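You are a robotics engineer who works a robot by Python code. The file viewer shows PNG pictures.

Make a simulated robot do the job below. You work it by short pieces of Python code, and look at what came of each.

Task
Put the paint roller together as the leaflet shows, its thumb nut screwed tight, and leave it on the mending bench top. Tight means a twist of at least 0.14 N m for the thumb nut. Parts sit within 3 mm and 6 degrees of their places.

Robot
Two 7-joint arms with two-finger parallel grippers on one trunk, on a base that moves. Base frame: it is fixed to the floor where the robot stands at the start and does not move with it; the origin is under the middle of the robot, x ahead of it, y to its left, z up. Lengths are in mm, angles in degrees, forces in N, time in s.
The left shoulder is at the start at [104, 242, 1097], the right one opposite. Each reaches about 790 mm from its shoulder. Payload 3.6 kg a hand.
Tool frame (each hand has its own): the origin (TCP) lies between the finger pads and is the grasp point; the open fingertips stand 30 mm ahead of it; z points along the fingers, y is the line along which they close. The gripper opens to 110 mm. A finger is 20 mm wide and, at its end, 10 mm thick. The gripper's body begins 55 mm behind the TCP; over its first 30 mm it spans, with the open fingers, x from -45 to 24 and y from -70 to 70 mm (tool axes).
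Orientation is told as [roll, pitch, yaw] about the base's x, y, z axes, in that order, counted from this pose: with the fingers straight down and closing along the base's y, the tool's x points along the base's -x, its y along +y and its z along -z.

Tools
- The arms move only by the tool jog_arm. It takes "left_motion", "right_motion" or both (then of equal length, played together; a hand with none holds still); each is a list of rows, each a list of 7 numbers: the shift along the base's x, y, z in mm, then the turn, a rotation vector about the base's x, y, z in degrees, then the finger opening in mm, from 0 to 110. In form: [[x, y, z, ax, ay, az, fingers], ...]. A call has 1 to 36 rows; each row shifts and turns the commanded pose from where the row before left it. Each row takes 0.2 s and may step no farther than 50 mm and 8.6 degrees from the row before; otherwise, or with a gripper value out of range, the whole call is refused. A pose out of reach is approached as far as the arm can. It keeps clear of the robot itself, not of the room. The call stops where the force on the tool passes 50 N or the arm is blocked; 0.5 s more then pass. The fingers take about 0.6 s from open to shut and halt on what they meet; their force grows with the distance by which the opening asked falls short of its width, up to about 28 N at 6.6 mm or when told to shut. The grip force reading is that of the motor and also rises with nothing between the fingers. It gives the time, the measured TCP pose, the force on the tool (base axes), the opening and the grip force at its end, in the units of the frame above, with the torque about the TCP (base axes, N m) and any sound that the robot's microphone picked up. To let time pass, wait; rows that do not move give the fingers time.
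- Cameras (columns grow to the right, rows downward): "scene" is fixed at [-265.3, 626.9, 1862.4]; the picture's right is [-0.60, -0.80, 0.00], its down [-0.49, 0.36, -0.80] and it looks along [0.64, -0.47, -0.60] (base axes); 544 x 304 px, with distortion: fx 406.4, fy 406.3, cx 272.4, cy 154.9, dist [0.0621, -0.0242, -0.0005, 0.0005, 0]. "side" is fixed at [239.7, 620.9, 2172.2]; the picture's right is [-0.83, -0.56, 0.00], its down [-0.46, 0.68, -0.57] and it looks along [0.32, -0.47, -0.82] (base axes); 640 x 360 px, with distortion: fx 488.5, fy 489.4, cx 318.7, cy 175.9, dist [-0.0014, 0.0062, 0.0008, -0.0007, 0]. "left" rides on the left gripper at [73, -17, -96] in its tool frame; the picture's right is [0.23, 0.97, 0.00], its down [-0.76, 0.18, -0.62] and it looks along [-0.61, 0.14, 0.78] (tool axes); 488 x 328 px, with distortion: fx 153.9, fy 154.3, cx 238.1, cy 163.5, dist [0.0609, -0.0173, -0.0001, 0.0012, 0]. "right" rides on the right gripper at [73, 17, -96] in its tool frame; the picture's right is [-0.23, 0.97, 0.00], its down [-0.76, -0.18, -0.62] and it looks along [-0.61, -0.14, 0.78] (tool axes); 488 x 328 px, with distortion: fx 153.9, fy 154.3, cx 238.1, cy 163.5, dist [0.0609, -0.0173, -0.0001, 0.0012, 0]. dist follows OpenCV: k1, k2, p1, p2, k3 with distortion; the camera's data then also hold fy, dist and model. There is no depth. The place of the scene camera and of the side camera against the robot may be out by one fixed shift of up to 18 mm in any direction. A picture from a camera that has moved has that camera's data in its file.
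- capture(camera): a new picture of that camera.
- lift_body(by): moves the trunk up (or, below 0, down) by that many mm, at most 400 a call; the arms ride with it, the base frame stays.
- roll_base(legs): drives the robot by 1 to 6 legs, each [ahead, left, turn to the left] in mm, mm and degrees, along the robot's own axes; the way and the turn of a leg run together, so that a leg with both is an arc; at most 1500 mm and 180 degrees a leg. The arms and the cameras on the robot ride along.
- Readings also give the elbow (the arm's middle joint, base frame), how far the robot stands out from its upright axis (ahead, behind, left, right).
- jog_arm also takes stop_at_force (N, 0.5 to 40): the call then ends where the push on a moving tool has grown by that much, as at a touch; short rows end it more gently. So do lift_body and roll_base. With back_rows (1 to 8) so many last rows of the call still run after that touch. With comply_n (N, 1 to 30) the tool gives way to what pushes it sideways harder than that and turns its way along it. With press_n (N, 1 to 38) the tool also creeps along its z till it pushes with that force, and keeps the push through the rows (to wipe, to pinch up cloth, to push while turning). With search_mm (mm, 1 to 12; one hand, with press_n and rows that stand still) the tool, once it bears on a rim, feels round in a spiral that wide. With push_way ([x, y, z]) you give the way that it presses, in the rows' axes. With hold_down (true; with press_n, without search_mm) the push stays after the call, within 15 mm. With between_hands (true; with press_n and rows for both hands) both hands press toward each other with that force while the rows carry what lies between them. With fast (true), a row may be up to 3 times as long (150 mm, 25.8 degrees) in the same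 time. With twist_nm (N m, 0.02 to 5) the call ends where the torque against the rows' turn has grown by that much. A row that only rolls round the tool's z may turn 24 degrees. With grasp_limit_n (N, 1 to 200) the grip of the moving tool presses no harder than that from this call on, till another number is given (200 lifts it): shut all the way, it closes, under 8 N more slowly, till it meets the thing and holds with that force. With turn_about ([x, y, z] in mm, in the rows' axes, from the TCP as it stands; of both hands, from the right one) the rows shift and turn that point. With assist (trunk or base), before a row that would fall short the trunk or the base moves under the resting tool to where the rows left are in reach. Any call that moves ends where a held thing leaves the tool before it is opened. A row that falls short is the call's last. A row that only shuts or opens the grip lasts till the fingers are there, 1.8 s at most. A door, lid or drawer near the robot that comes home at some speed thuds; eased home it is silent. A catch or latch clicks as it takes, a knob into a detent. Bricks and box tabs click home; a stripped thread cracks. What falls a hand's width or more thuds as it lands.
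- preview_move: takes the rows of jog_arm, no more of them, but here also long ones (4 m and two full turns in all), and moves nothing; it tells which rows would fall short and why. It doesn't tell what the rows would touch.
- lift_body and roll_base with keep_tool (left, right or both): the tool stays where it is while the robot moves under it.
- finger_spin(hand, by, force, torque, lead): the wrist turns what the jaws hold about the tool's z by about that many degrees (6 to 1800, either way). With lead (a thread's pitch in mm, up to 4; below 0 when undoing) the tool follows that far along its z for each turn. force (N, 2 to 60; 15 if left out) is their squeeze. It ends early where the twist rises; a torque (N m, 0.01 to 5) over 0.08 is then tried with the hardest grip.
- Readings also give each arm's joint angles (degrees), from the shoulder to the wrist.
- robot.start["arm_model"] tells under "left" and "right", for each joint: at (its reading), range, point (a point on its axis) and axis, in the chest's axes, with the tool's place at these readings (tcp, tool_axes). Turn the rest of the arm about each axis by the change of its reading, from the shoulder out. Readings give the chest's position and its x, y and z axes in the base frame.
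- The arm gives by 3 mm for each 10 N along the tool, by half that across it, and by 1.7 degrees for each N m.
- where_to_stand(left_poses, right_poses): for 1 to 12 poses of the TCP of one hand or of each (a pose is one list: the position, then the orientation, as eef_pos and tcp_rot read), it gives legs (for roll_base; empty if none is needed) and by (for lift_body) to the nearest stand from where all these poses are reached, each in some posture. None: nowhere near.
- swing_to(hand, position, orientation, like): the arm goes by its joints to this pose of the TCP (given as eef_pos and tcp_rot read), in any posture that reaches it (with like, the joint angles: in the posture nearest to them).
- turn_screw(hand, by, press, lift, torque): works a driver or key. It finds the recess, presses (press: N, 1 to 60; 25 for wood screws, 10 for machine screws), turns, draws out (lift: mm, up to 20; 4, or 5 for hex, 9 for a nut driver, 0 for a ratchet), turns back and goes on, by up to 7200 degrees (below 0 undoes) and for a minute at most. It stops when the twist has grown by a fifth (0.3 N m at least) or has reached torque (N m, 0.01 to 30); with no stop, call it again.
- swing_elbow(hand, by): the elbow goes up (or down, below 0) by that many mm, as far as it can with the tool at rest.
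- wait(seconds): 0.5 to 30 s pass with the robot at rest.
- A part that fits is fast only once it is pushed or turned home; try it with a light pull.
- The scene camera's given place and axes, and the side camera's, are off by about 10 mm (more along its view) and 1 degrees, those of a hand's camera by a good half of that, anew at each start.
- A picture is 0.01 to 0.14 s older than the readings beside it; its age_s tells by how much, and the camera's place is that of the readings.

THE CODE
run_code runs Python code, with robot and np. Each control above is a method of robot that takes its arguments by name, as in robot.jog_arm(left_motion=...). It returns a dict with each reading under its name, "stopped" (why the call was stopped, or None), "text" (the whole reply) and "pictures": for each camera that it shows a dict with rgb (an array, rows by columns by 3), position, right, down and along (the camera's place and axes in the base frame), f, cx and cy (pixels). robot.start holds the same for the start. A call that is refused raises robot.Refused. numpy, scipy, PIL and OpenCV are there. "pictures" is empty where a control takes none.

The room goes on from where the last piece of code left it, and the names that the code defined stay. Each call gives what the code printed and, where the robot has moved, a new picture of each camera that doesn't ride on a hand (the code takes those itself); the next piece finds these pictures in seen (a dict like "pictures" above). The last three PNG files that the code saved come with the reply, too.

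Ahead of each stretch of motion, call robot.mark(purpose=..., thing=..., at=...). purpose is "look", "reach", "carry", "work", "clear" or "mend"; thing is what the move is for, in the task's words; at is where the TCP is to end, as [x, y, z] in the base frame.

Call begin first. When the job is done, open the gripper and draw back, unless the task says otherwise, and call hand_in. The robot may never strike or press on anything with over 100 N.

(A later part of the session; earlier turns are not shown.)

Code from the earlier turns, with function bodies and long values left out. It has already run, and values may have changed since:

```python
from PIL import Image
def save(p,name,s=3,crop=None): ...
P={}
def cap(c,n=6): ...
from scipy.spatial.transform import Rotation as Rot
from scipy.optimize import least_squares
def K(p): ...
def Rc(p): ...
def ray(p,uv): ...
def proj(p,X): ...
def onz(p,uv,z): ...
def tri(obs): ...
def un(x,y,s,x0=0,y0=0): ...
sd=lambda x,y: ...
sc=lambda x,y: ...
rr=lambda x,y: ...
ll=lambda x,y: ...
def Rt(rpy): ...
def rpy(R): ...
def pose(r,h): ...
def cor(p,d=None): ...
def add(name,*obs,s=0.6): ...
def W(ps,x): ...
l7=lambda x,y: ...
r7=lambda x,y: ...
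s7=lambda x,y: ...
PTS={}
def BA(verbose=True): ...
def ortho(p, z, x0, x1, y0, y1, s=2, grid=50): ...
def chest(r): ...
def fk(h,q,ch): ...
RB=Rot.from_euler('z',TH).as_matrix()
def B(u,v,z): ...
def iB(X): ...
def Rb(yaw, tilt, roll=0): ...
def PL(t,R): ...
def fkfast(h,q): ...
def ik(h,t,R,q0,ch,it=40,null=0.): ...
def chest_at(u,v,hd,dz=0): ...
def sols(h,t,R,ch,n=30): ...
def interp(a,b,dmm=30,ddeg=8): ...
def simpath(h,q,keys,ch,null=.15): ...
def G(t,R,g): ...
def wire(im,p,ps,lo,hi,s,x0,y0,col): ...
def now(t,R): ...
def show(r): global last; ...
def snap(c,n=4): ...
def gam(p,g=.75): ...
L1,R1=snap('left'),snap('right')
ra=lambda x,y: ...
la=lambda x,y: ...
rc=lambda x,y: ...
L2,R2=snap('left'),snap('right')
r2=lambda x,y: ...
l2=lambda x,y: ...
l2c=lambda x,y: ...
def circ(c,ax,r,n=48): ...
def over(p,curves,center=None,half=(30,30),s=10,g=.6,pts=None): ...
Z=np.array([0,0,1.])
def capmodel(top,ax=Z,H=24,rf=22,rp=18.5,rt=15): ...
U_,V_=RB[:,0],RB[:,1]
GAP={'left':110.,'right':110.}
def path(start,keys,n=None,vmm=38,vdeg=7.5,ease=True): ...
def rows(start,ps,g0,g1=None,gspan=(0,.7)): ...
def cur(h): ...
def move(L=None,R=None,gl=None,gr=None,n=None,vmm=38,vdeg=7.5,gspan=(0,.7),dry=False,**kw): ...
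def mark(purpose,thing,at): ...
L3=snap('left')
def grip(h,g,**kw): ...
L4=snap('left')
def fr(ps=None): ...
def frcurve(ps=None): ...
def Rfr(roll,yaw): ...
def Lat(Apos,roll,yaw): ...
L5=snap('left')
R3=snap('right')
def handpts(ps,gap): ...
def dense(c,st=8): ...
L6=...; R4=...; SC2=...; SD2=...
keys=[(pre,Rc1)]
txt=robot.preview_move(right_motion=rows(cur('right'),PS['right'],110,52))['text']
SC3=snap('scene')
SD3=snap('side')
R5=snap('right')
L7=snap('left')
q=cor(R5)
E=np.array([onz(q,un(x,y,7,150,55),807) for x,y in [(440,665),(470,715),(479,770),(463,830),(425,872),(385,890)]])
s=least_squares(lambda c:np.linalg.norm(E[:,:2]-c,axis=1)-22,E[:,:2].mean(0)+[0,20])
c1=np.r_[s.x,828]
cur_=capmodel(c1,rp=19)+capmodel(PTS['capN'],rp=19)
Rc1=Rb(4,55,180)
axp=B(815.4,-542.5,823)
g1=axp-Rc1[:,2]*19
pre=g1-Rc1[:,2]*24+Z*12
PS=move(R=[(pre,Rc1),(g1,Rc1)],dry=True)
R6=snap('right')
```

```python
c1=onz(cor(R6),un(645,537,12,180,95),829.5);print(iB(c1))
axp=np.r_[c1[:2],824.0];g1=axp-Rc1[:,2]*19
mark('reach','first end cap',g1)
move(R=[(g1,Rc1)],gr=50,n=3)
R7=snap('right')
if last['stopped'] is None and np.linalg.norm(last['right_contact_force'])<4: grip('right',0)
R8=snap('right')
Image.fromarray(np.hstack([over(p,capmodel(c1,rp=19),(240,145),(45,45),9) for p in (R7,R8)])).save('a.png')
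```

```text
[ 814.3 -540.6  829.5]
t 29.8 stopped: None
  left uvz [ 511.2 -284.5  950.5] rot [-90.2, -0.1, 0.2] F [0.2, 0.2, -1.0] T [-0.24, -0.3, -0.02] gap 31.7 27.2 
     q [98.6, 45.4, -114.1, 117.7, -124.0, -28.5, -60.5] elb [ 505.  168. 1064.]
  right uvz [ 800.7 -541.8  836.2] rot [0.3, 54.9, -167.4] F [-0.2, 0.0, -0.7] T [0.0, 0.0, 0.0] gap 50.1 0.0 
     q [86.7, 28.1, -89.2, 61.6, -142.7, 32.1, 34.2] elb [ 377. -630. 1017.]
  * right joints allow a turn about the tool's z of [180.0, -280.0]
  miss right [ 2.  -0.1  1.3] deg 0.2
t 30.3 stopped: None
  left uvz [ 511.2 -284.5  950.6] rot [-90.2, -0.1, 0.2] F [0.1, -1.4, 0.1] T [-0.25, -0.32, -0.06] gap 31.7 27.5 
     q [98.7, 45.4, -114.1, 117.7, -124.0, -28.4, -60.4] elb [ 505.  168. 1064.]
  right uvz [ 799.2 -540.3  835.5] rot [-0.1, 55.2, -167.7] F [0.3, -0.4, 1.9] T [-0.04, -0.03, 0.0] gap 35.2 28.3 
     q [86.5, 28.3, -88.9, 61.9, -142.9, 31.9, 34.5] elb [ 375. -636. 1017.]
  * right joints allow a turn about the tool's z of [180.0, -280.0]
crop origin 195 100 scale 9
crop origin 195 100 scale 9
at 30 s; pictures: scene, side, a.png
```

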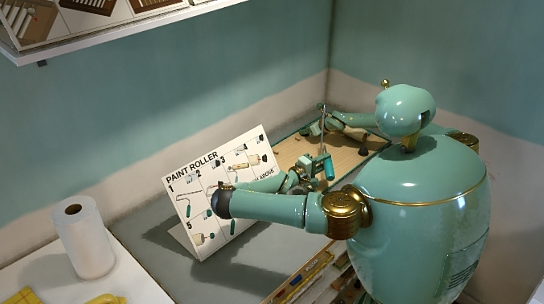

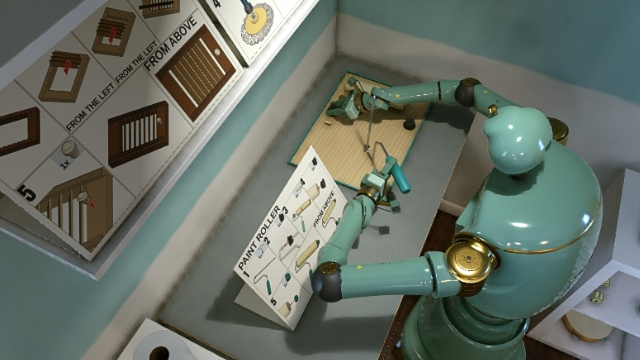

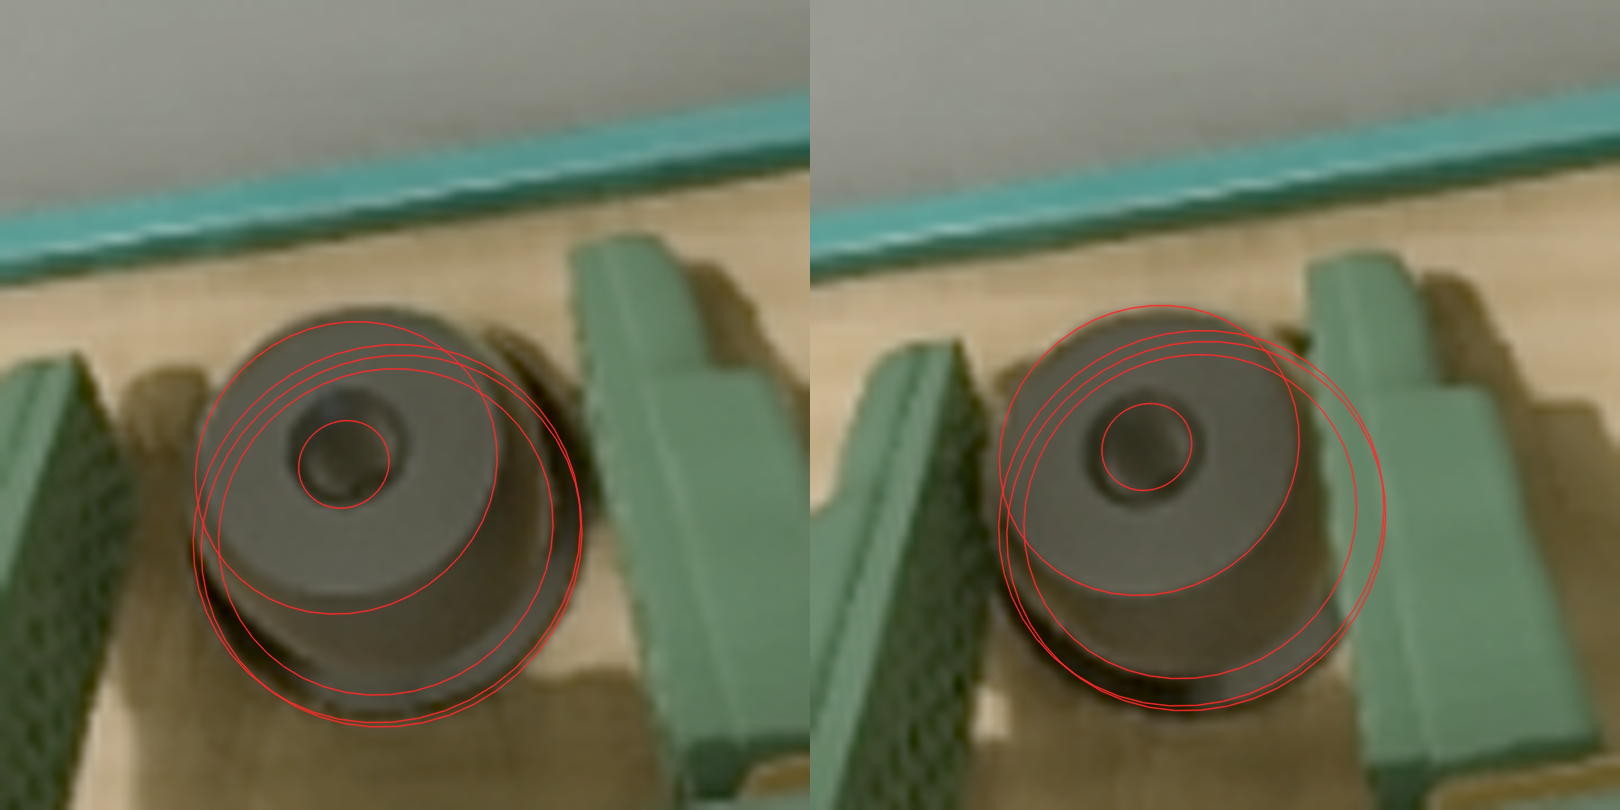

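```python
def intool(p,X): return p['tool'][1].T@(X-p['tool'][0])
tg,Rg=R8['tool']
capT=intool(R8,onz(cor(R8),un(335,450,9,195,100),829.5));capA=Rg.T@Z;print(capT,capA*100)
tip=B(631,-429,1084)
Rw=Rb(70,55,180)
def capat(bottom,R): return (bottom-R@(capT-capA*24),R)
dirw=RB@np.array([np.cos(np.radians(70)),np.sin(np.radians(70)),0])
keys=[capat(B(790,-550,880),Rb(12,55,180)),capat(B(690,-530,1040),Rb(45,55,180)),capat(tip-dirw*50+Z*20,Rw)]
def check(PS,gap,h='right'):
    q=np.array(last[h+'_joint angles']);c=dense(frcurve())
    for ps in PS[h]:
        q,e,pts=ik(h,*ps,q,chest(last));hp=handpts(ps,gap)
        arm=np.vstack([np.linspace(pts[3],pts[5],12),np.linspace(pts[5],W(ps,(0,0,-110)),5)])
        print(iB(ps[0]).round(0),'hand-frame %.0f arm-frame %.0f low %.0f vmin %.0f'%(np.linalg.norm(c[:,None]-hp[None],axis=2).min(),np.linalg.norm(c[:,None]-arm[None],axis=2).min()-45,min(hp[:,2].min(),arm[:,2].min()-45),(hp@RB)[:,1].min()),q.round(0),iB(pts[3]).round(0))
PS=move(R=keys,dry=True);check(PS,36)
def safe(PS):
    return robot.preview_move(**{h+'_motion':rows(cur(h),PS[h],GAP[h]) for h in PS})['text'].startswith('every')
if safe(PS):
    mark('carry','first end cap',capat(tip,Rw)[0])
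    move(R=keys)
    R9=snap('right');L8=snap('left');SC4=snap('scene');SD4=snap('side')
    def capnow(ps=None):
        ps=ps or cur('right');return capmodel(W(ps,capT),ps[1]@capA,rp=18.5,rf=22.5)
    ax=[np.array([fr()['tip']-Z*60,fr()['tip']])]
    Image.fromarray(over(R9,capnow()+ax,(235,140),(50,50),12)).save('a.png')
    Image.fromarray(over(L8,capnow()+ax,tip+Z*10,(50,45),14)).save('b.png')
    Image.fromarray(np.hstack([over(p,capnow()+ax,tip,(25,25),16) for p in(SC4,SD4)])).save('c.png')
```

```text
[ 3.4  1.2 15.5] [ 82.1  -0.1 -57.1]
12 rows; every row is in reach
[ 794. -545.  855.] hand-frame 95 arm-frame 87 low 830 vmin -608 [  89.   30.  -90.   65. -138.   32.   30.] [ 369. -645. 1028.]
[ 783. -551.  890.] hand-frame 98 arm-frame 101 low 864 vmin -620 [  93.   35.  -92.   70. -128.   33.   22.] [ 359. -665. 1051.]
[ 770. -551.  923.] hand-frame 101 arm-frame 109 low 898 vmin -628 [  98.   39.  -93.   74. -118.   33.   11.] [ 347. -681. 1071.]
[ 754. -550.  958.] hand-frame 104 arm-frame 113 low 932 vmin -635 [ 101.   42.  -93.   78. -104.   36.   -4.] [ 334. -694. 1089.]
[ 735. -547.  992.] hand-frame 101 arm-frame 117 low 966 vmin -640 [104.  46. -91.  80. -94.  41. -18.] [ 321. -705. 1101.]
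[ 715. -544. 1024.] hand-frame 94 arm-frame 121 low 998 vmin -644 [106.  48. -88.  82. -86.  47. -30.] [ 309. -714. 1111.]
[ 694. -542. 1053.] hand-frame 91 arm-frame 129 low 1027 vmin -647 [108.  50. -86.  83. -81.  54. -41.] [ 299. -720. 1120.]
[ 673. -538. 1077.] hand-frame 80 arm-frame 139 low 1051 vmin -647 [110.  51. -84.  83. -76.  62. -50.] [ 293. -724. 1127.]
[ 652. -528. 1098.] hand-frame 61 arm-frame 145 low 1073 vmin -640 [112.  52. -83.  83. -73.  69. -58.] [ 290. -724. 1134.]
[ 632. -511. 1116.] hand-frame 48 arm-frame 146 low 1091 vmin -624 [113.  51. -82.  83. -71.  76. -64.] [ 291. -723. 1141.]
[ 616. -497. 1128.] hand-frame 52 arm-frame 145 low 1100 vmin -610 [114.  51. -81.  84. -69.  80. -68.] [ 293. -721. 1145.]
[ 608. -489. 1134.] hand-frame 58 arm-frame 145 low 1103 vmin -601 [115.  50. -81.  84. -69.  82. -70.] [ 294. -719. 1148.]
t 33.1 stopped: None
  left uvz [ 511.1 -284.5  950.7] rot [-90.1, -0.2, 0.1] F [-0.4, 0.3, 0.2] T [-0.2, -0.28, 0.01] gap 31.7 27.6 
     q [98.8, 45.4, -114.1, 117.8, -124.0, -28.2, -60.5] elb [ 502.  170. 1066.]
  right uvz [ 608.  -491.2 1134.7] rot [-0.2, 54.8, -102.3] F [0.1, 0.0, -0.4] T [-0.04, 0.01, -0.02] gap 34.9 27.9 
     q [113.9, 50.4, -78.3, 84.9, -70.7, 83.3, -69.1] elb [ 298. -721. 1145.]
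  * right joints allow a turn about the tool's z of [250.0, -100.0]
  miss right [ 0.2 -2.   0.7] deg 0.5
crop origin 185 90 scale 12
crop origin 92 118 scale 14
crop origin 299 78 scale 16
crop origin 349 69 scale 16
at 33 s; pictures: scene, side, a.png, b.png, c.png
```

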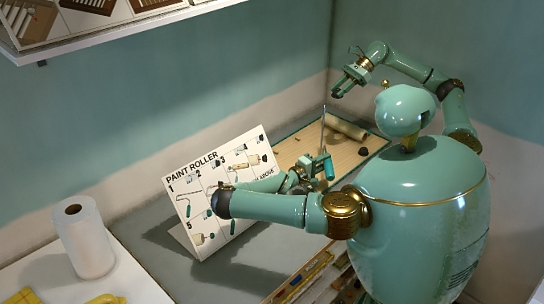

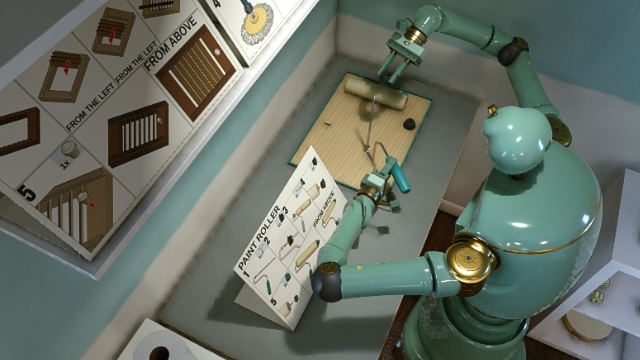

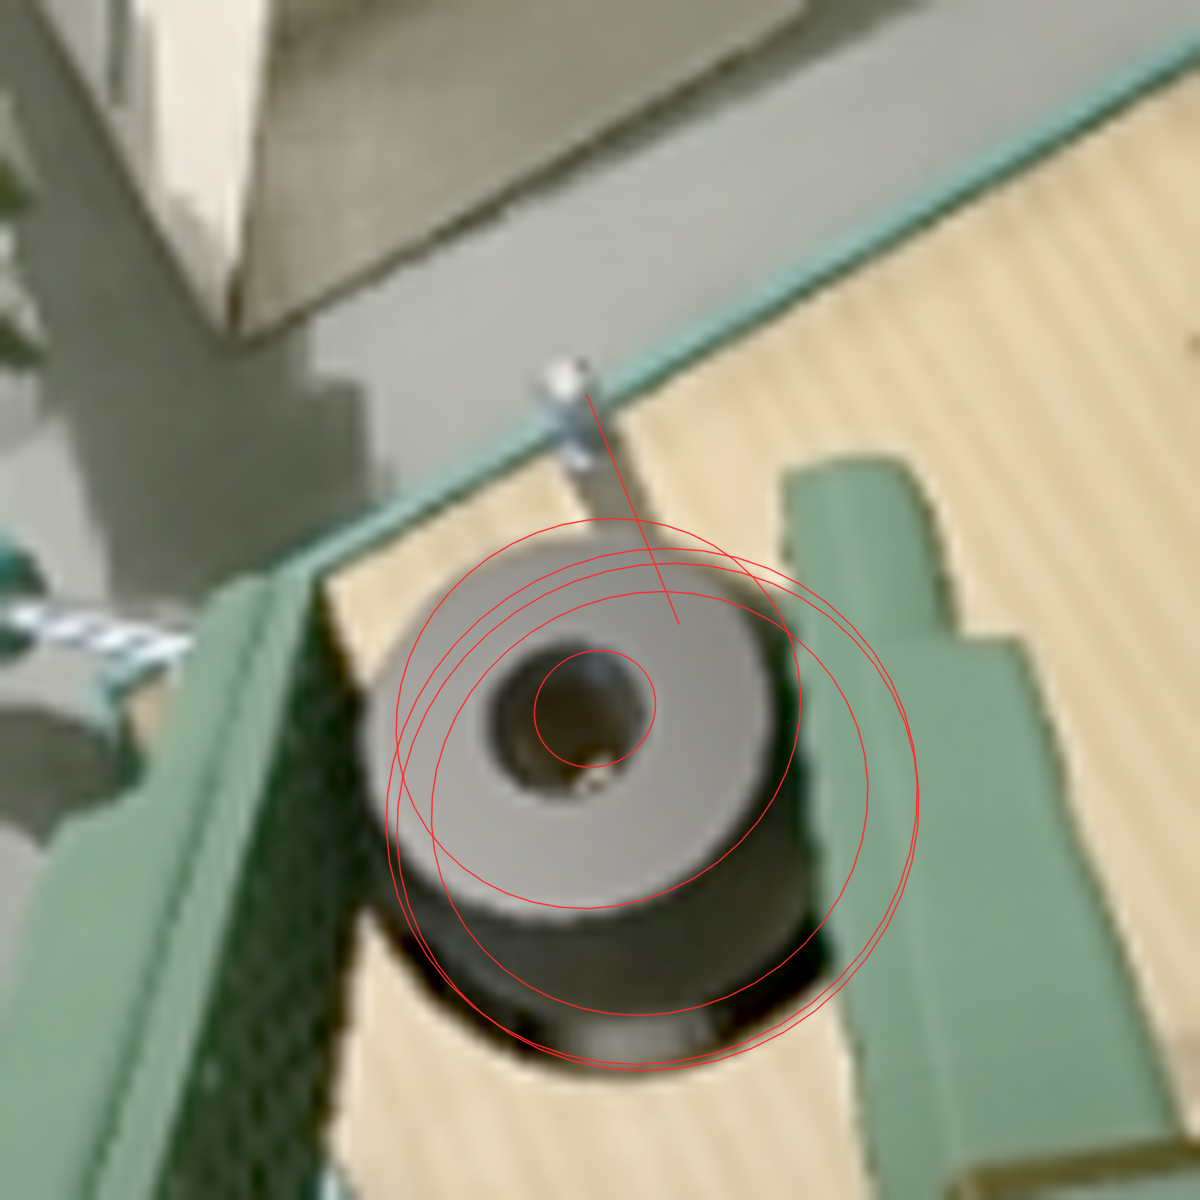

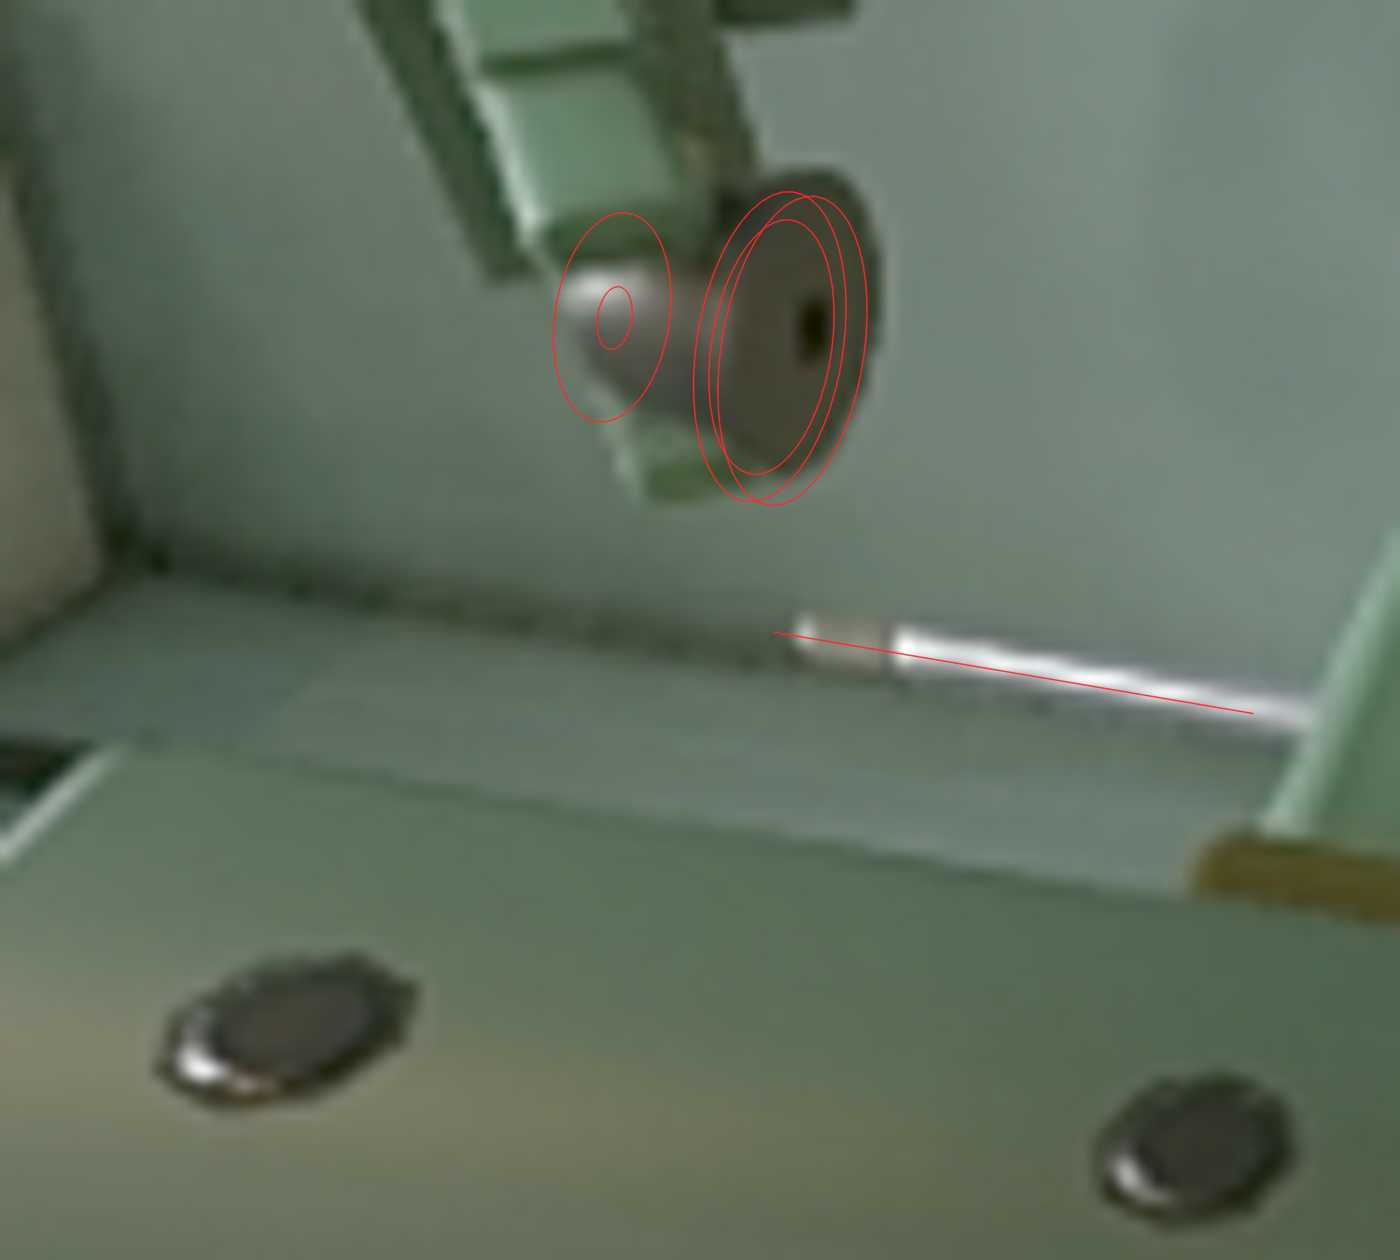

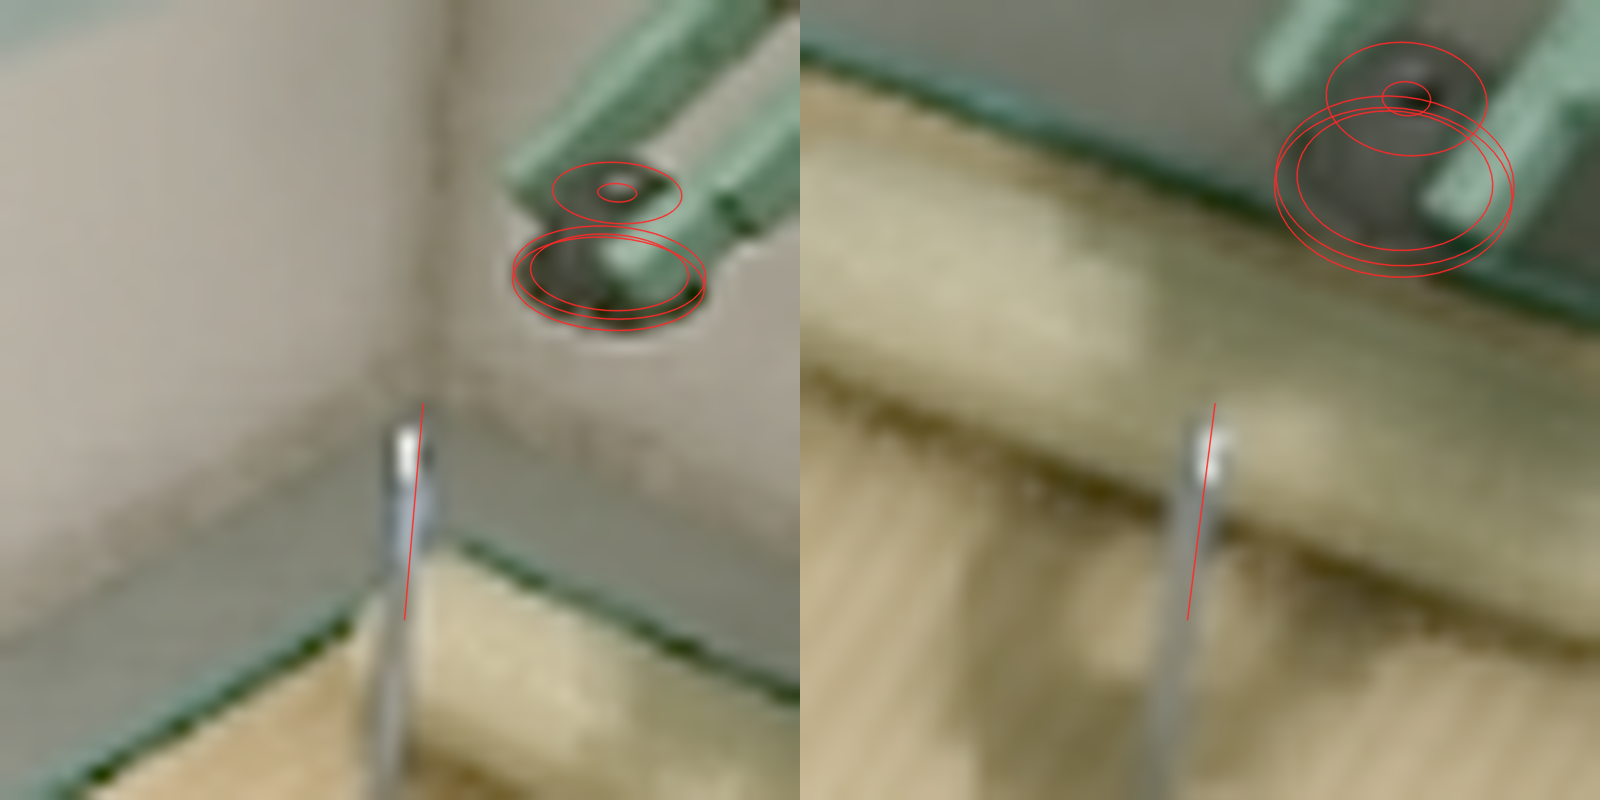

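```python
r=robot.capture(camera='right');print([k for k in r])
print(r['text'])
# mean mounts
MNT={}
for h,pics in (('left',[P['left'],L1,L2,L3,L4,L5,L6,L7,L8]),('right',[P['right'],R1,R2,R3,R4,R5,R6,R7,R8,R9])):
    a=np.array([intool(p,p['position']) for p in pics]);Rm=Rot.from_matrix([Rc(p)@p['tool'][1] for p in pics])
    print(h,a.mean(0),a.std(0),np.degrees((Rm*Rm.mean().inv()).magnitude()).round(2).tolist());MNT[h]=(a.mean(0),Rm.mean().as_matrix())
def camtool(p):
    m=MNT[p['cam']];R=Rc(p).T@m[1];return np.array(p['position'])-R@m[0],R
for p in (R8,R9): print(camtool(p)[0],p['tool'][0])
ps=camtool(R8);capT=ps[1].T@(onz(cor(R8),un(335,450,9,195,100),829.5)-ps[0]);capA=ps[1].T@Z;print(capT,capA*100)
ps=camtool(R9);top=W(ps,capT);bot=top-ps[1]@capA*24
print('top px',proj(cor(R9),top),un(566,718,12,185,90))
dl=np.array(un(815,330,14,92,118))-proj(cor(L8),bot)[0];print('left offset px',dl)
T1,res=tri([(cor(R9),un(566,380,12,185,90)),(cor(L8),np.array(un(795,632,14,92,118))-dl)]);print(iB(T1),res,'bot',iB(bot))
print(iB(tri([(cor(R9),un(566,380,12,185,90)),(cor(L8),un(795,632,14,92,118))])[0]))
print('axis',iB(ps[1]@capA)*100)
```

```text
['stopped', 'text', 'taken', 'pictures']
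taken
left [ 73.9 -17.  -96.6] [0.4 0.7 1.1] [0.11, 0.07, 0.12, 0.1, 0.04, 0.17, 0.15, 0.11, 0.14]
right [ 73.9  17.4 -95.7] [0.7 0.7 0.7] [0.21, 0.12, 0.08, 0.06, 0.08, 0.1, 0.17, 0.11, 0.15, 0.14]
[ 869.2 -421.   836.4] [ 868.8 -419.3  835.5]
[ 672.  -398.3 1134.6] [ 672.5 -398.3 1134.7]
[ 2.7 -0.5 16. ] [ 82.   -0.2 -57.3]
top px [[231.8 149.6]] (231.70833333333334, 149.375)
left offset px [ 1.  -0.8]
[ 628.3 -425.3 1083.9] [0.2, 0.2] bot [ 611.9 -477.4 1103.6]
[ 627.6 -425.8 1083.2]
axis [  0.2   0.5 100. ]
at 33 s; pictures: none, as the robot has not moved
```

```python
def rel(h,d,n,rv=(0,0,0),**kw):
    w=np.ones(n)
    if n>=3: w[0]=.7;w[-1]=.45
    w/=w.sum()
    r=robot.jog_arm(**{h+'_motion':[[float(x) for x in np.r_[np.array(d)*k,np.array(rv)*k,GAP[h]]] for k in w]},**kw);show(r);return r
mark('carry','first end cap',cur('right')[0]+T1-bot)
rel('right',T1+Z*6-bot,4)
R10=snap('right');L9=snap('left');SC5=snap('scene');SD5=snap('side')
ps=camtool(R10);bot=W(ps,capT-capA*24);print(iB(bot))
ax=[np.array([T1-Z*60,T1])]
Image.fromarray(over(R10,capnow(ps)+ax,(235,155),(35,35),14)).save('a.png')
Image.fromarray(over(L9,capnow(ps)+ax,T1,(30,25),20)).save('b.png')
Image.fromarray(np.hstack([over(p,capnow(ps)+ax,T1,(18,18),20) for p in(SC5,SD5)])).save('c.png')
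```

```text
t 34.3 stopped: None
  left uvz [ 511.1 -284.5  950.7] rot [-90.1, -0.2, 0.1] F [1.0, 0.0, -0.9] T [-0.22, -0.27, -0.05] gap 31.7 27.7 
     q [98.8, 45.5, -114.1, 117.9, -124.0, -28.2, -60.5] elb [ 502.  170. 1066.]
  right uvz [ 623.9 -437.4 1121.6] rot [-0.3, 54.6, -102.3] F [-0.2, -0.1, -1.1] T [0.0, 0.02, -0.01] gap 34.9 28.1 
     q [111.9, 44.7, -78.1, 86.8, -72.3, 75.8, -61.5] elb [ 321. -703. 1139.]
  * right joints allow a turn about the tool's z of [270.0, -110.0]
[ 629.3 -424.8 1089.9]
crop origin 200 120 scale 14
crop origin 117 139 scale 20
crop origin 306 86 scale 20
crop origin 356 77 scale 20
at 34 s; pictures: scene, side, a.png, b.png, c.png
```

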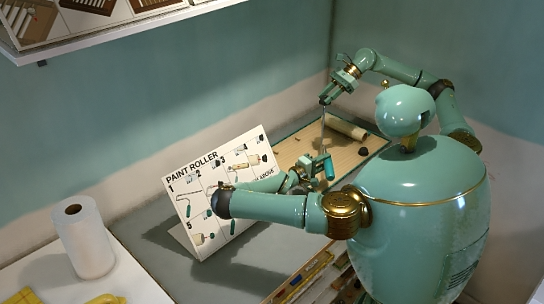

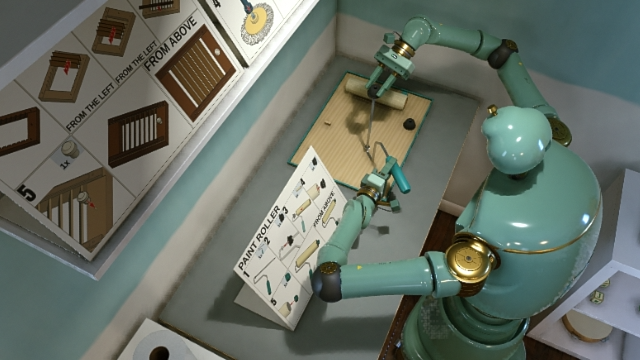

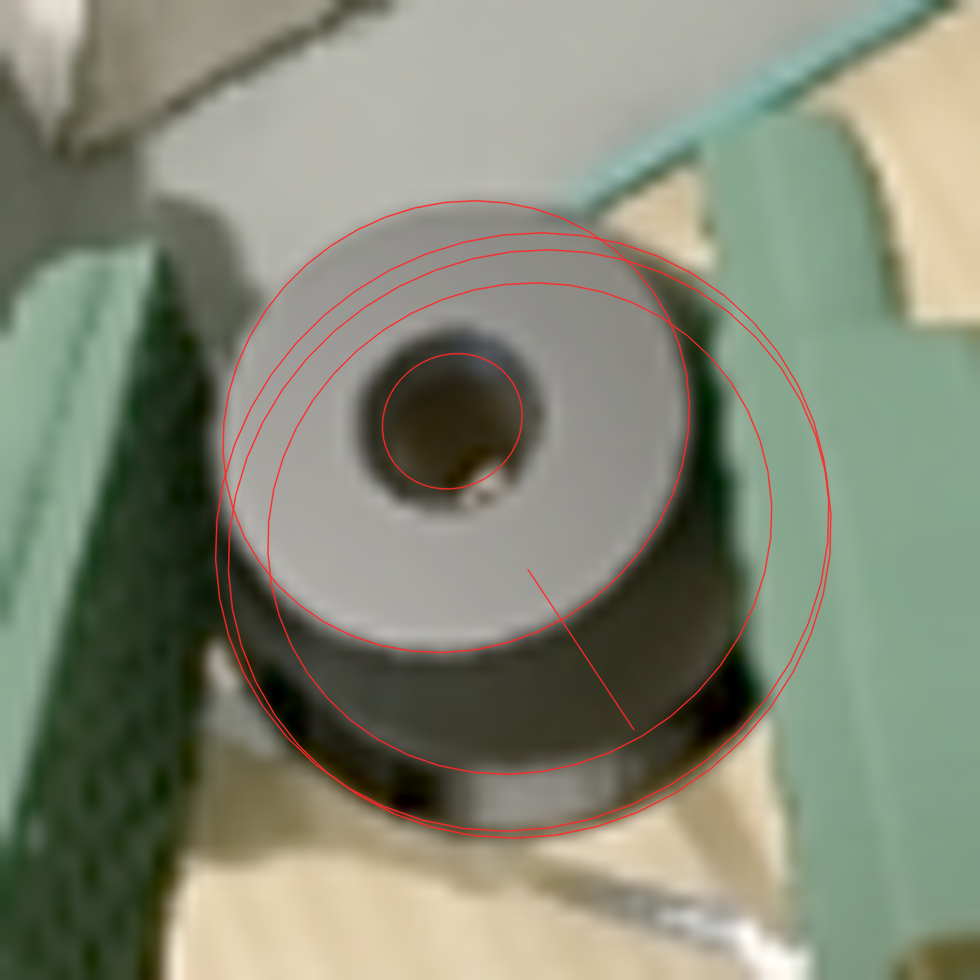

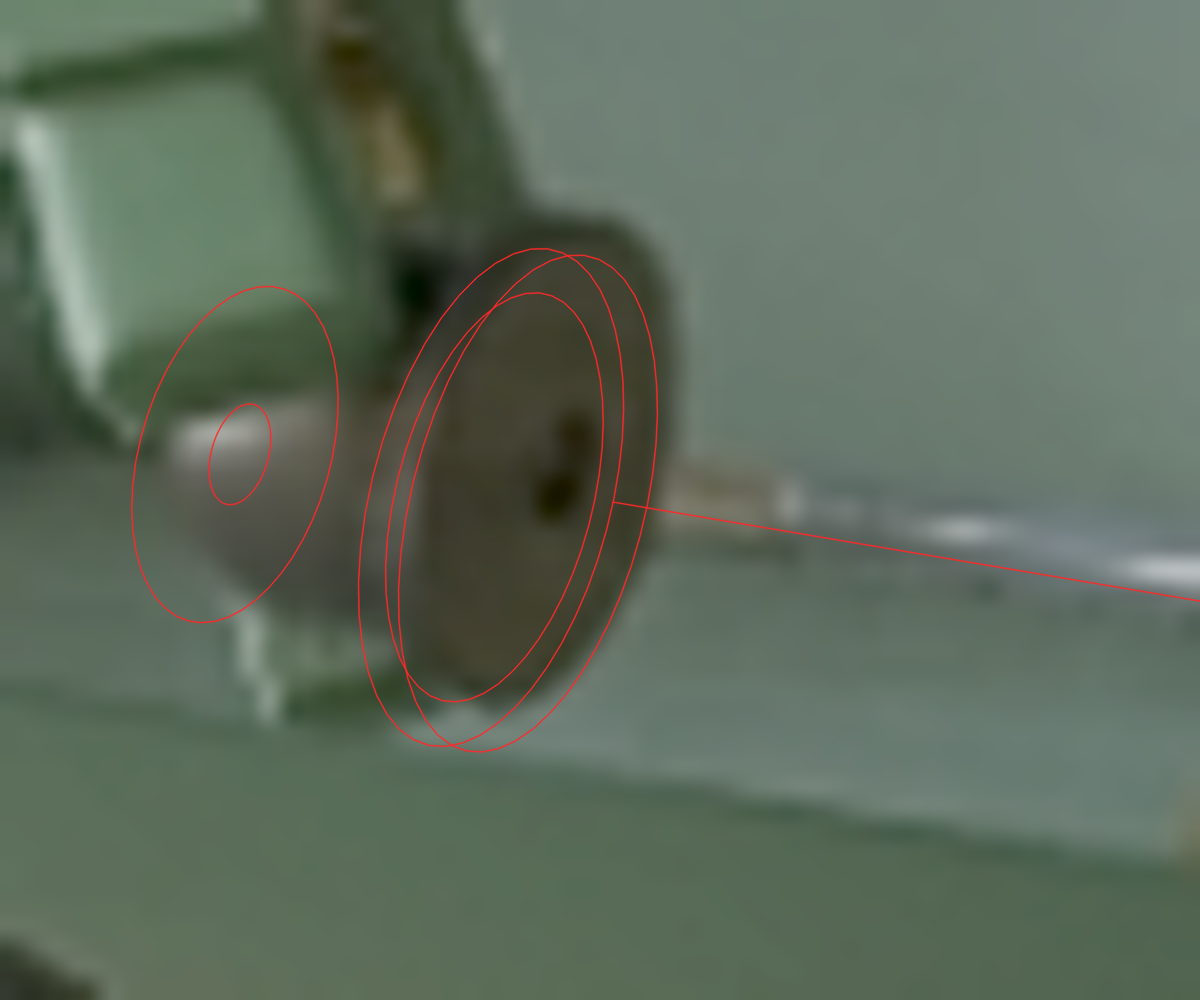

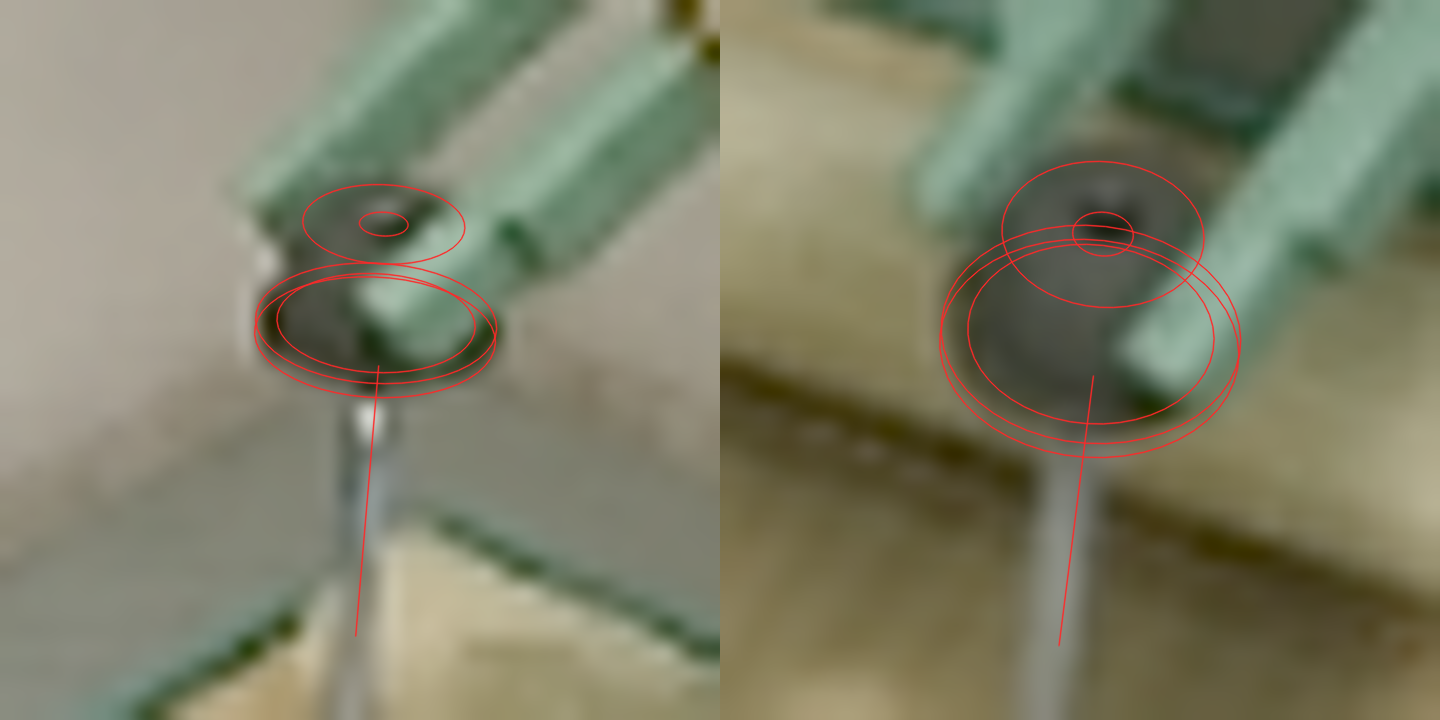

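```python
mark('carry','first end cap',cur('right')[0]-Z*48)
r=robot.jog_arm(right_motion=[[0,0,-4,0,0,0,0]]*12,stop_at_force=4);show(r)
R11=snap('right');L10=snap('left')
ps=camtool(R11);bot=W(ps,capT-capA*24);print(iB(bot))
Image.fromarray(over(R11,capnow(ps)+ax,(235,155),(45,45),12)).save('a.png')
Image.fromarray(over(L10,capnow(ps)+ax,T1-Z*20,(40,25),16)).save('b.png')
```

```text
t 37.2 stopped: None
  left uvz [ 511.3 -284.6  950.9] rot [-90.1, -0.1, 0.1] F [1.6, -0.6, 1.6] T [-0.17, -0.24, 0.0] gap 31.7 28.2 
     q [98.9, 45.4, -114.1, 117.8, -124.0, -28.2, -60.4] elb [ 503.  165. 1067.]
  right uvz [ 625.4 -439.4 1072.3] rot [-0.4, 54.7, -102.5] F [-0.9, 1.3, 0.7] T [0.04, 0.02, 0.04] gap 34.9 28.0 
     q [106.1, 46.4, -78.5, 89.9, -72.7, 70.8, -62.4] elb [ 318. -710. 1114.]
  * right joints allow a turn about the tool's z of [270.0, -110.0]
[ 630.8 -425.6 1041. ]
crop origin 190 110 scale 12
crop origin 119 140 scale 16
at 37 s; pictures: scene, side, a.png, b.png
```

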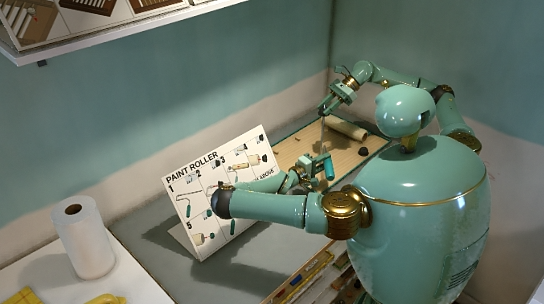

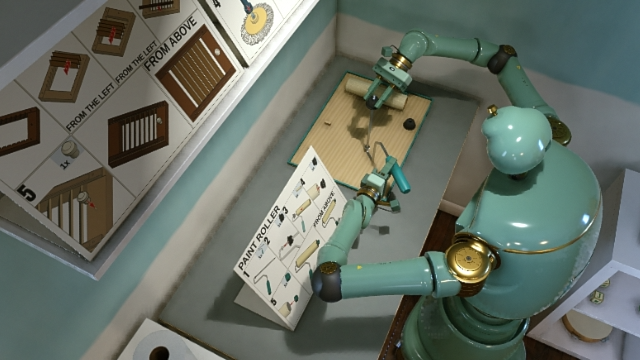

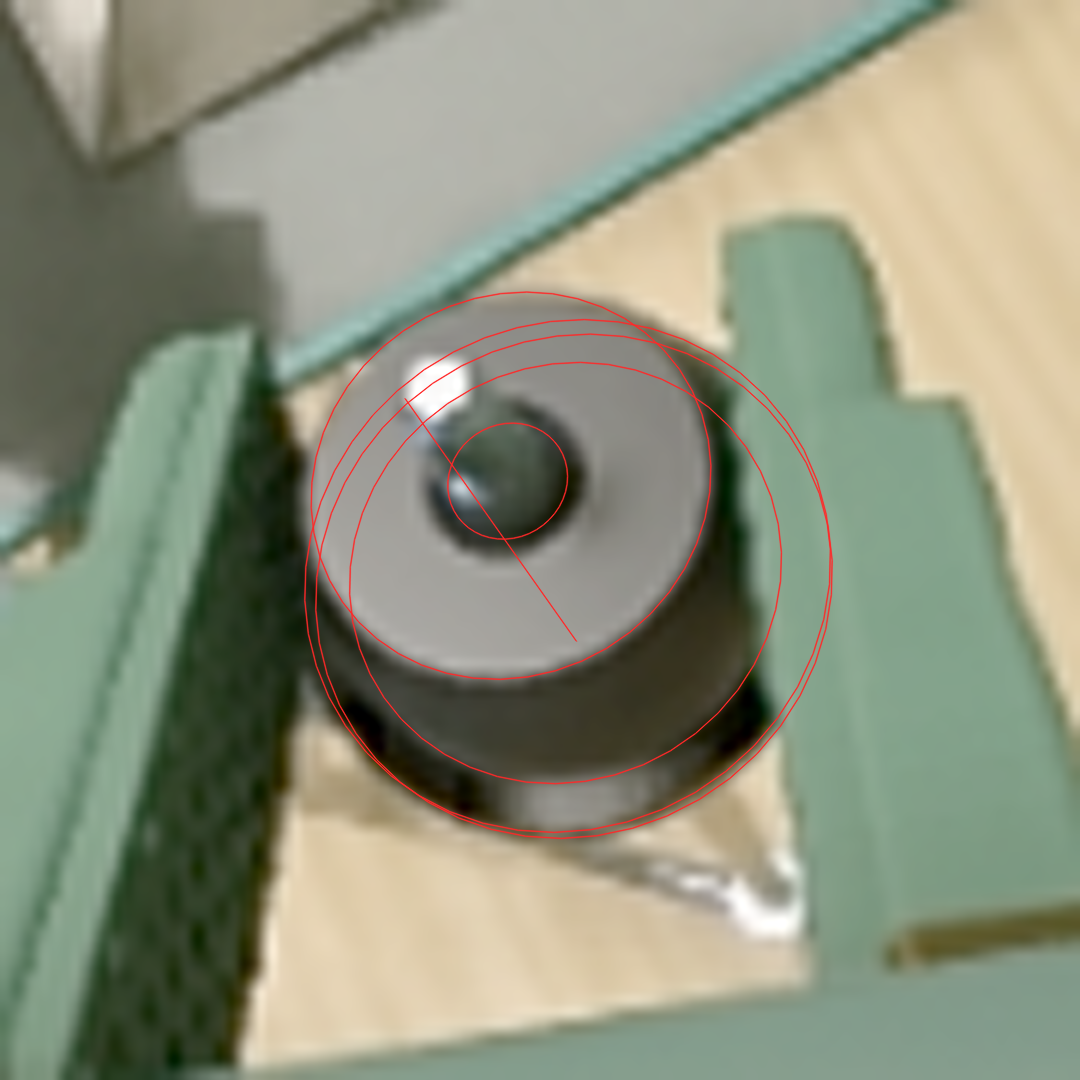

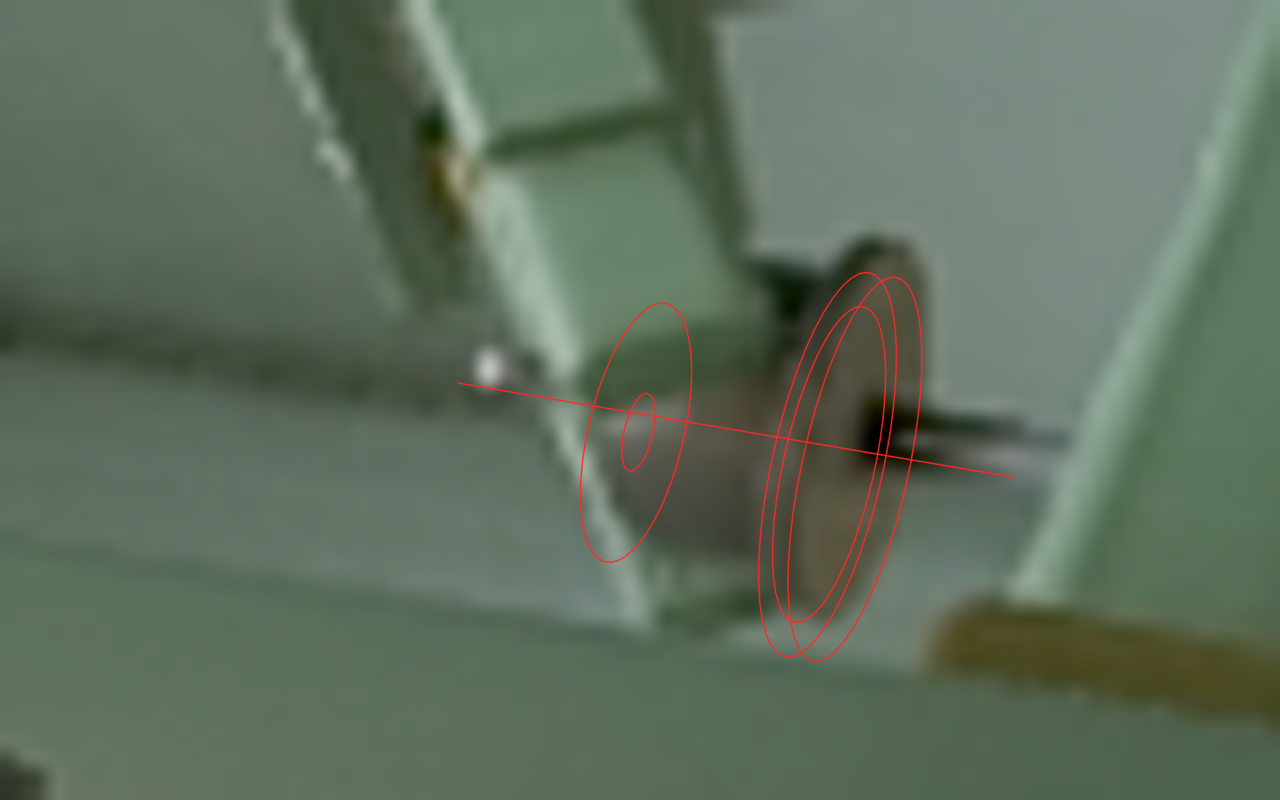

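```python
SC6=snap('scene');SD6=snap('side')
cm=B(629,-426,830);cc=[circ(cm,Z,8),np.array([cm-Z*20,T1])]
Image.fromarray(np.vstack([np.hstack([over(p,cc,cm,(18,18),20) for p in(R11,L10)]),np.hstack([over(p,cc,cm,(18,18),20) for p in(SC6,SD6)])])).save('a.png')
```

```text
crop origin 235 166 scale 20
crop origin 261 168 scale 20
crop origin 302 139 scale 20
crop origin 349 129 scale 20
at 37 s; pictures: a.png
```

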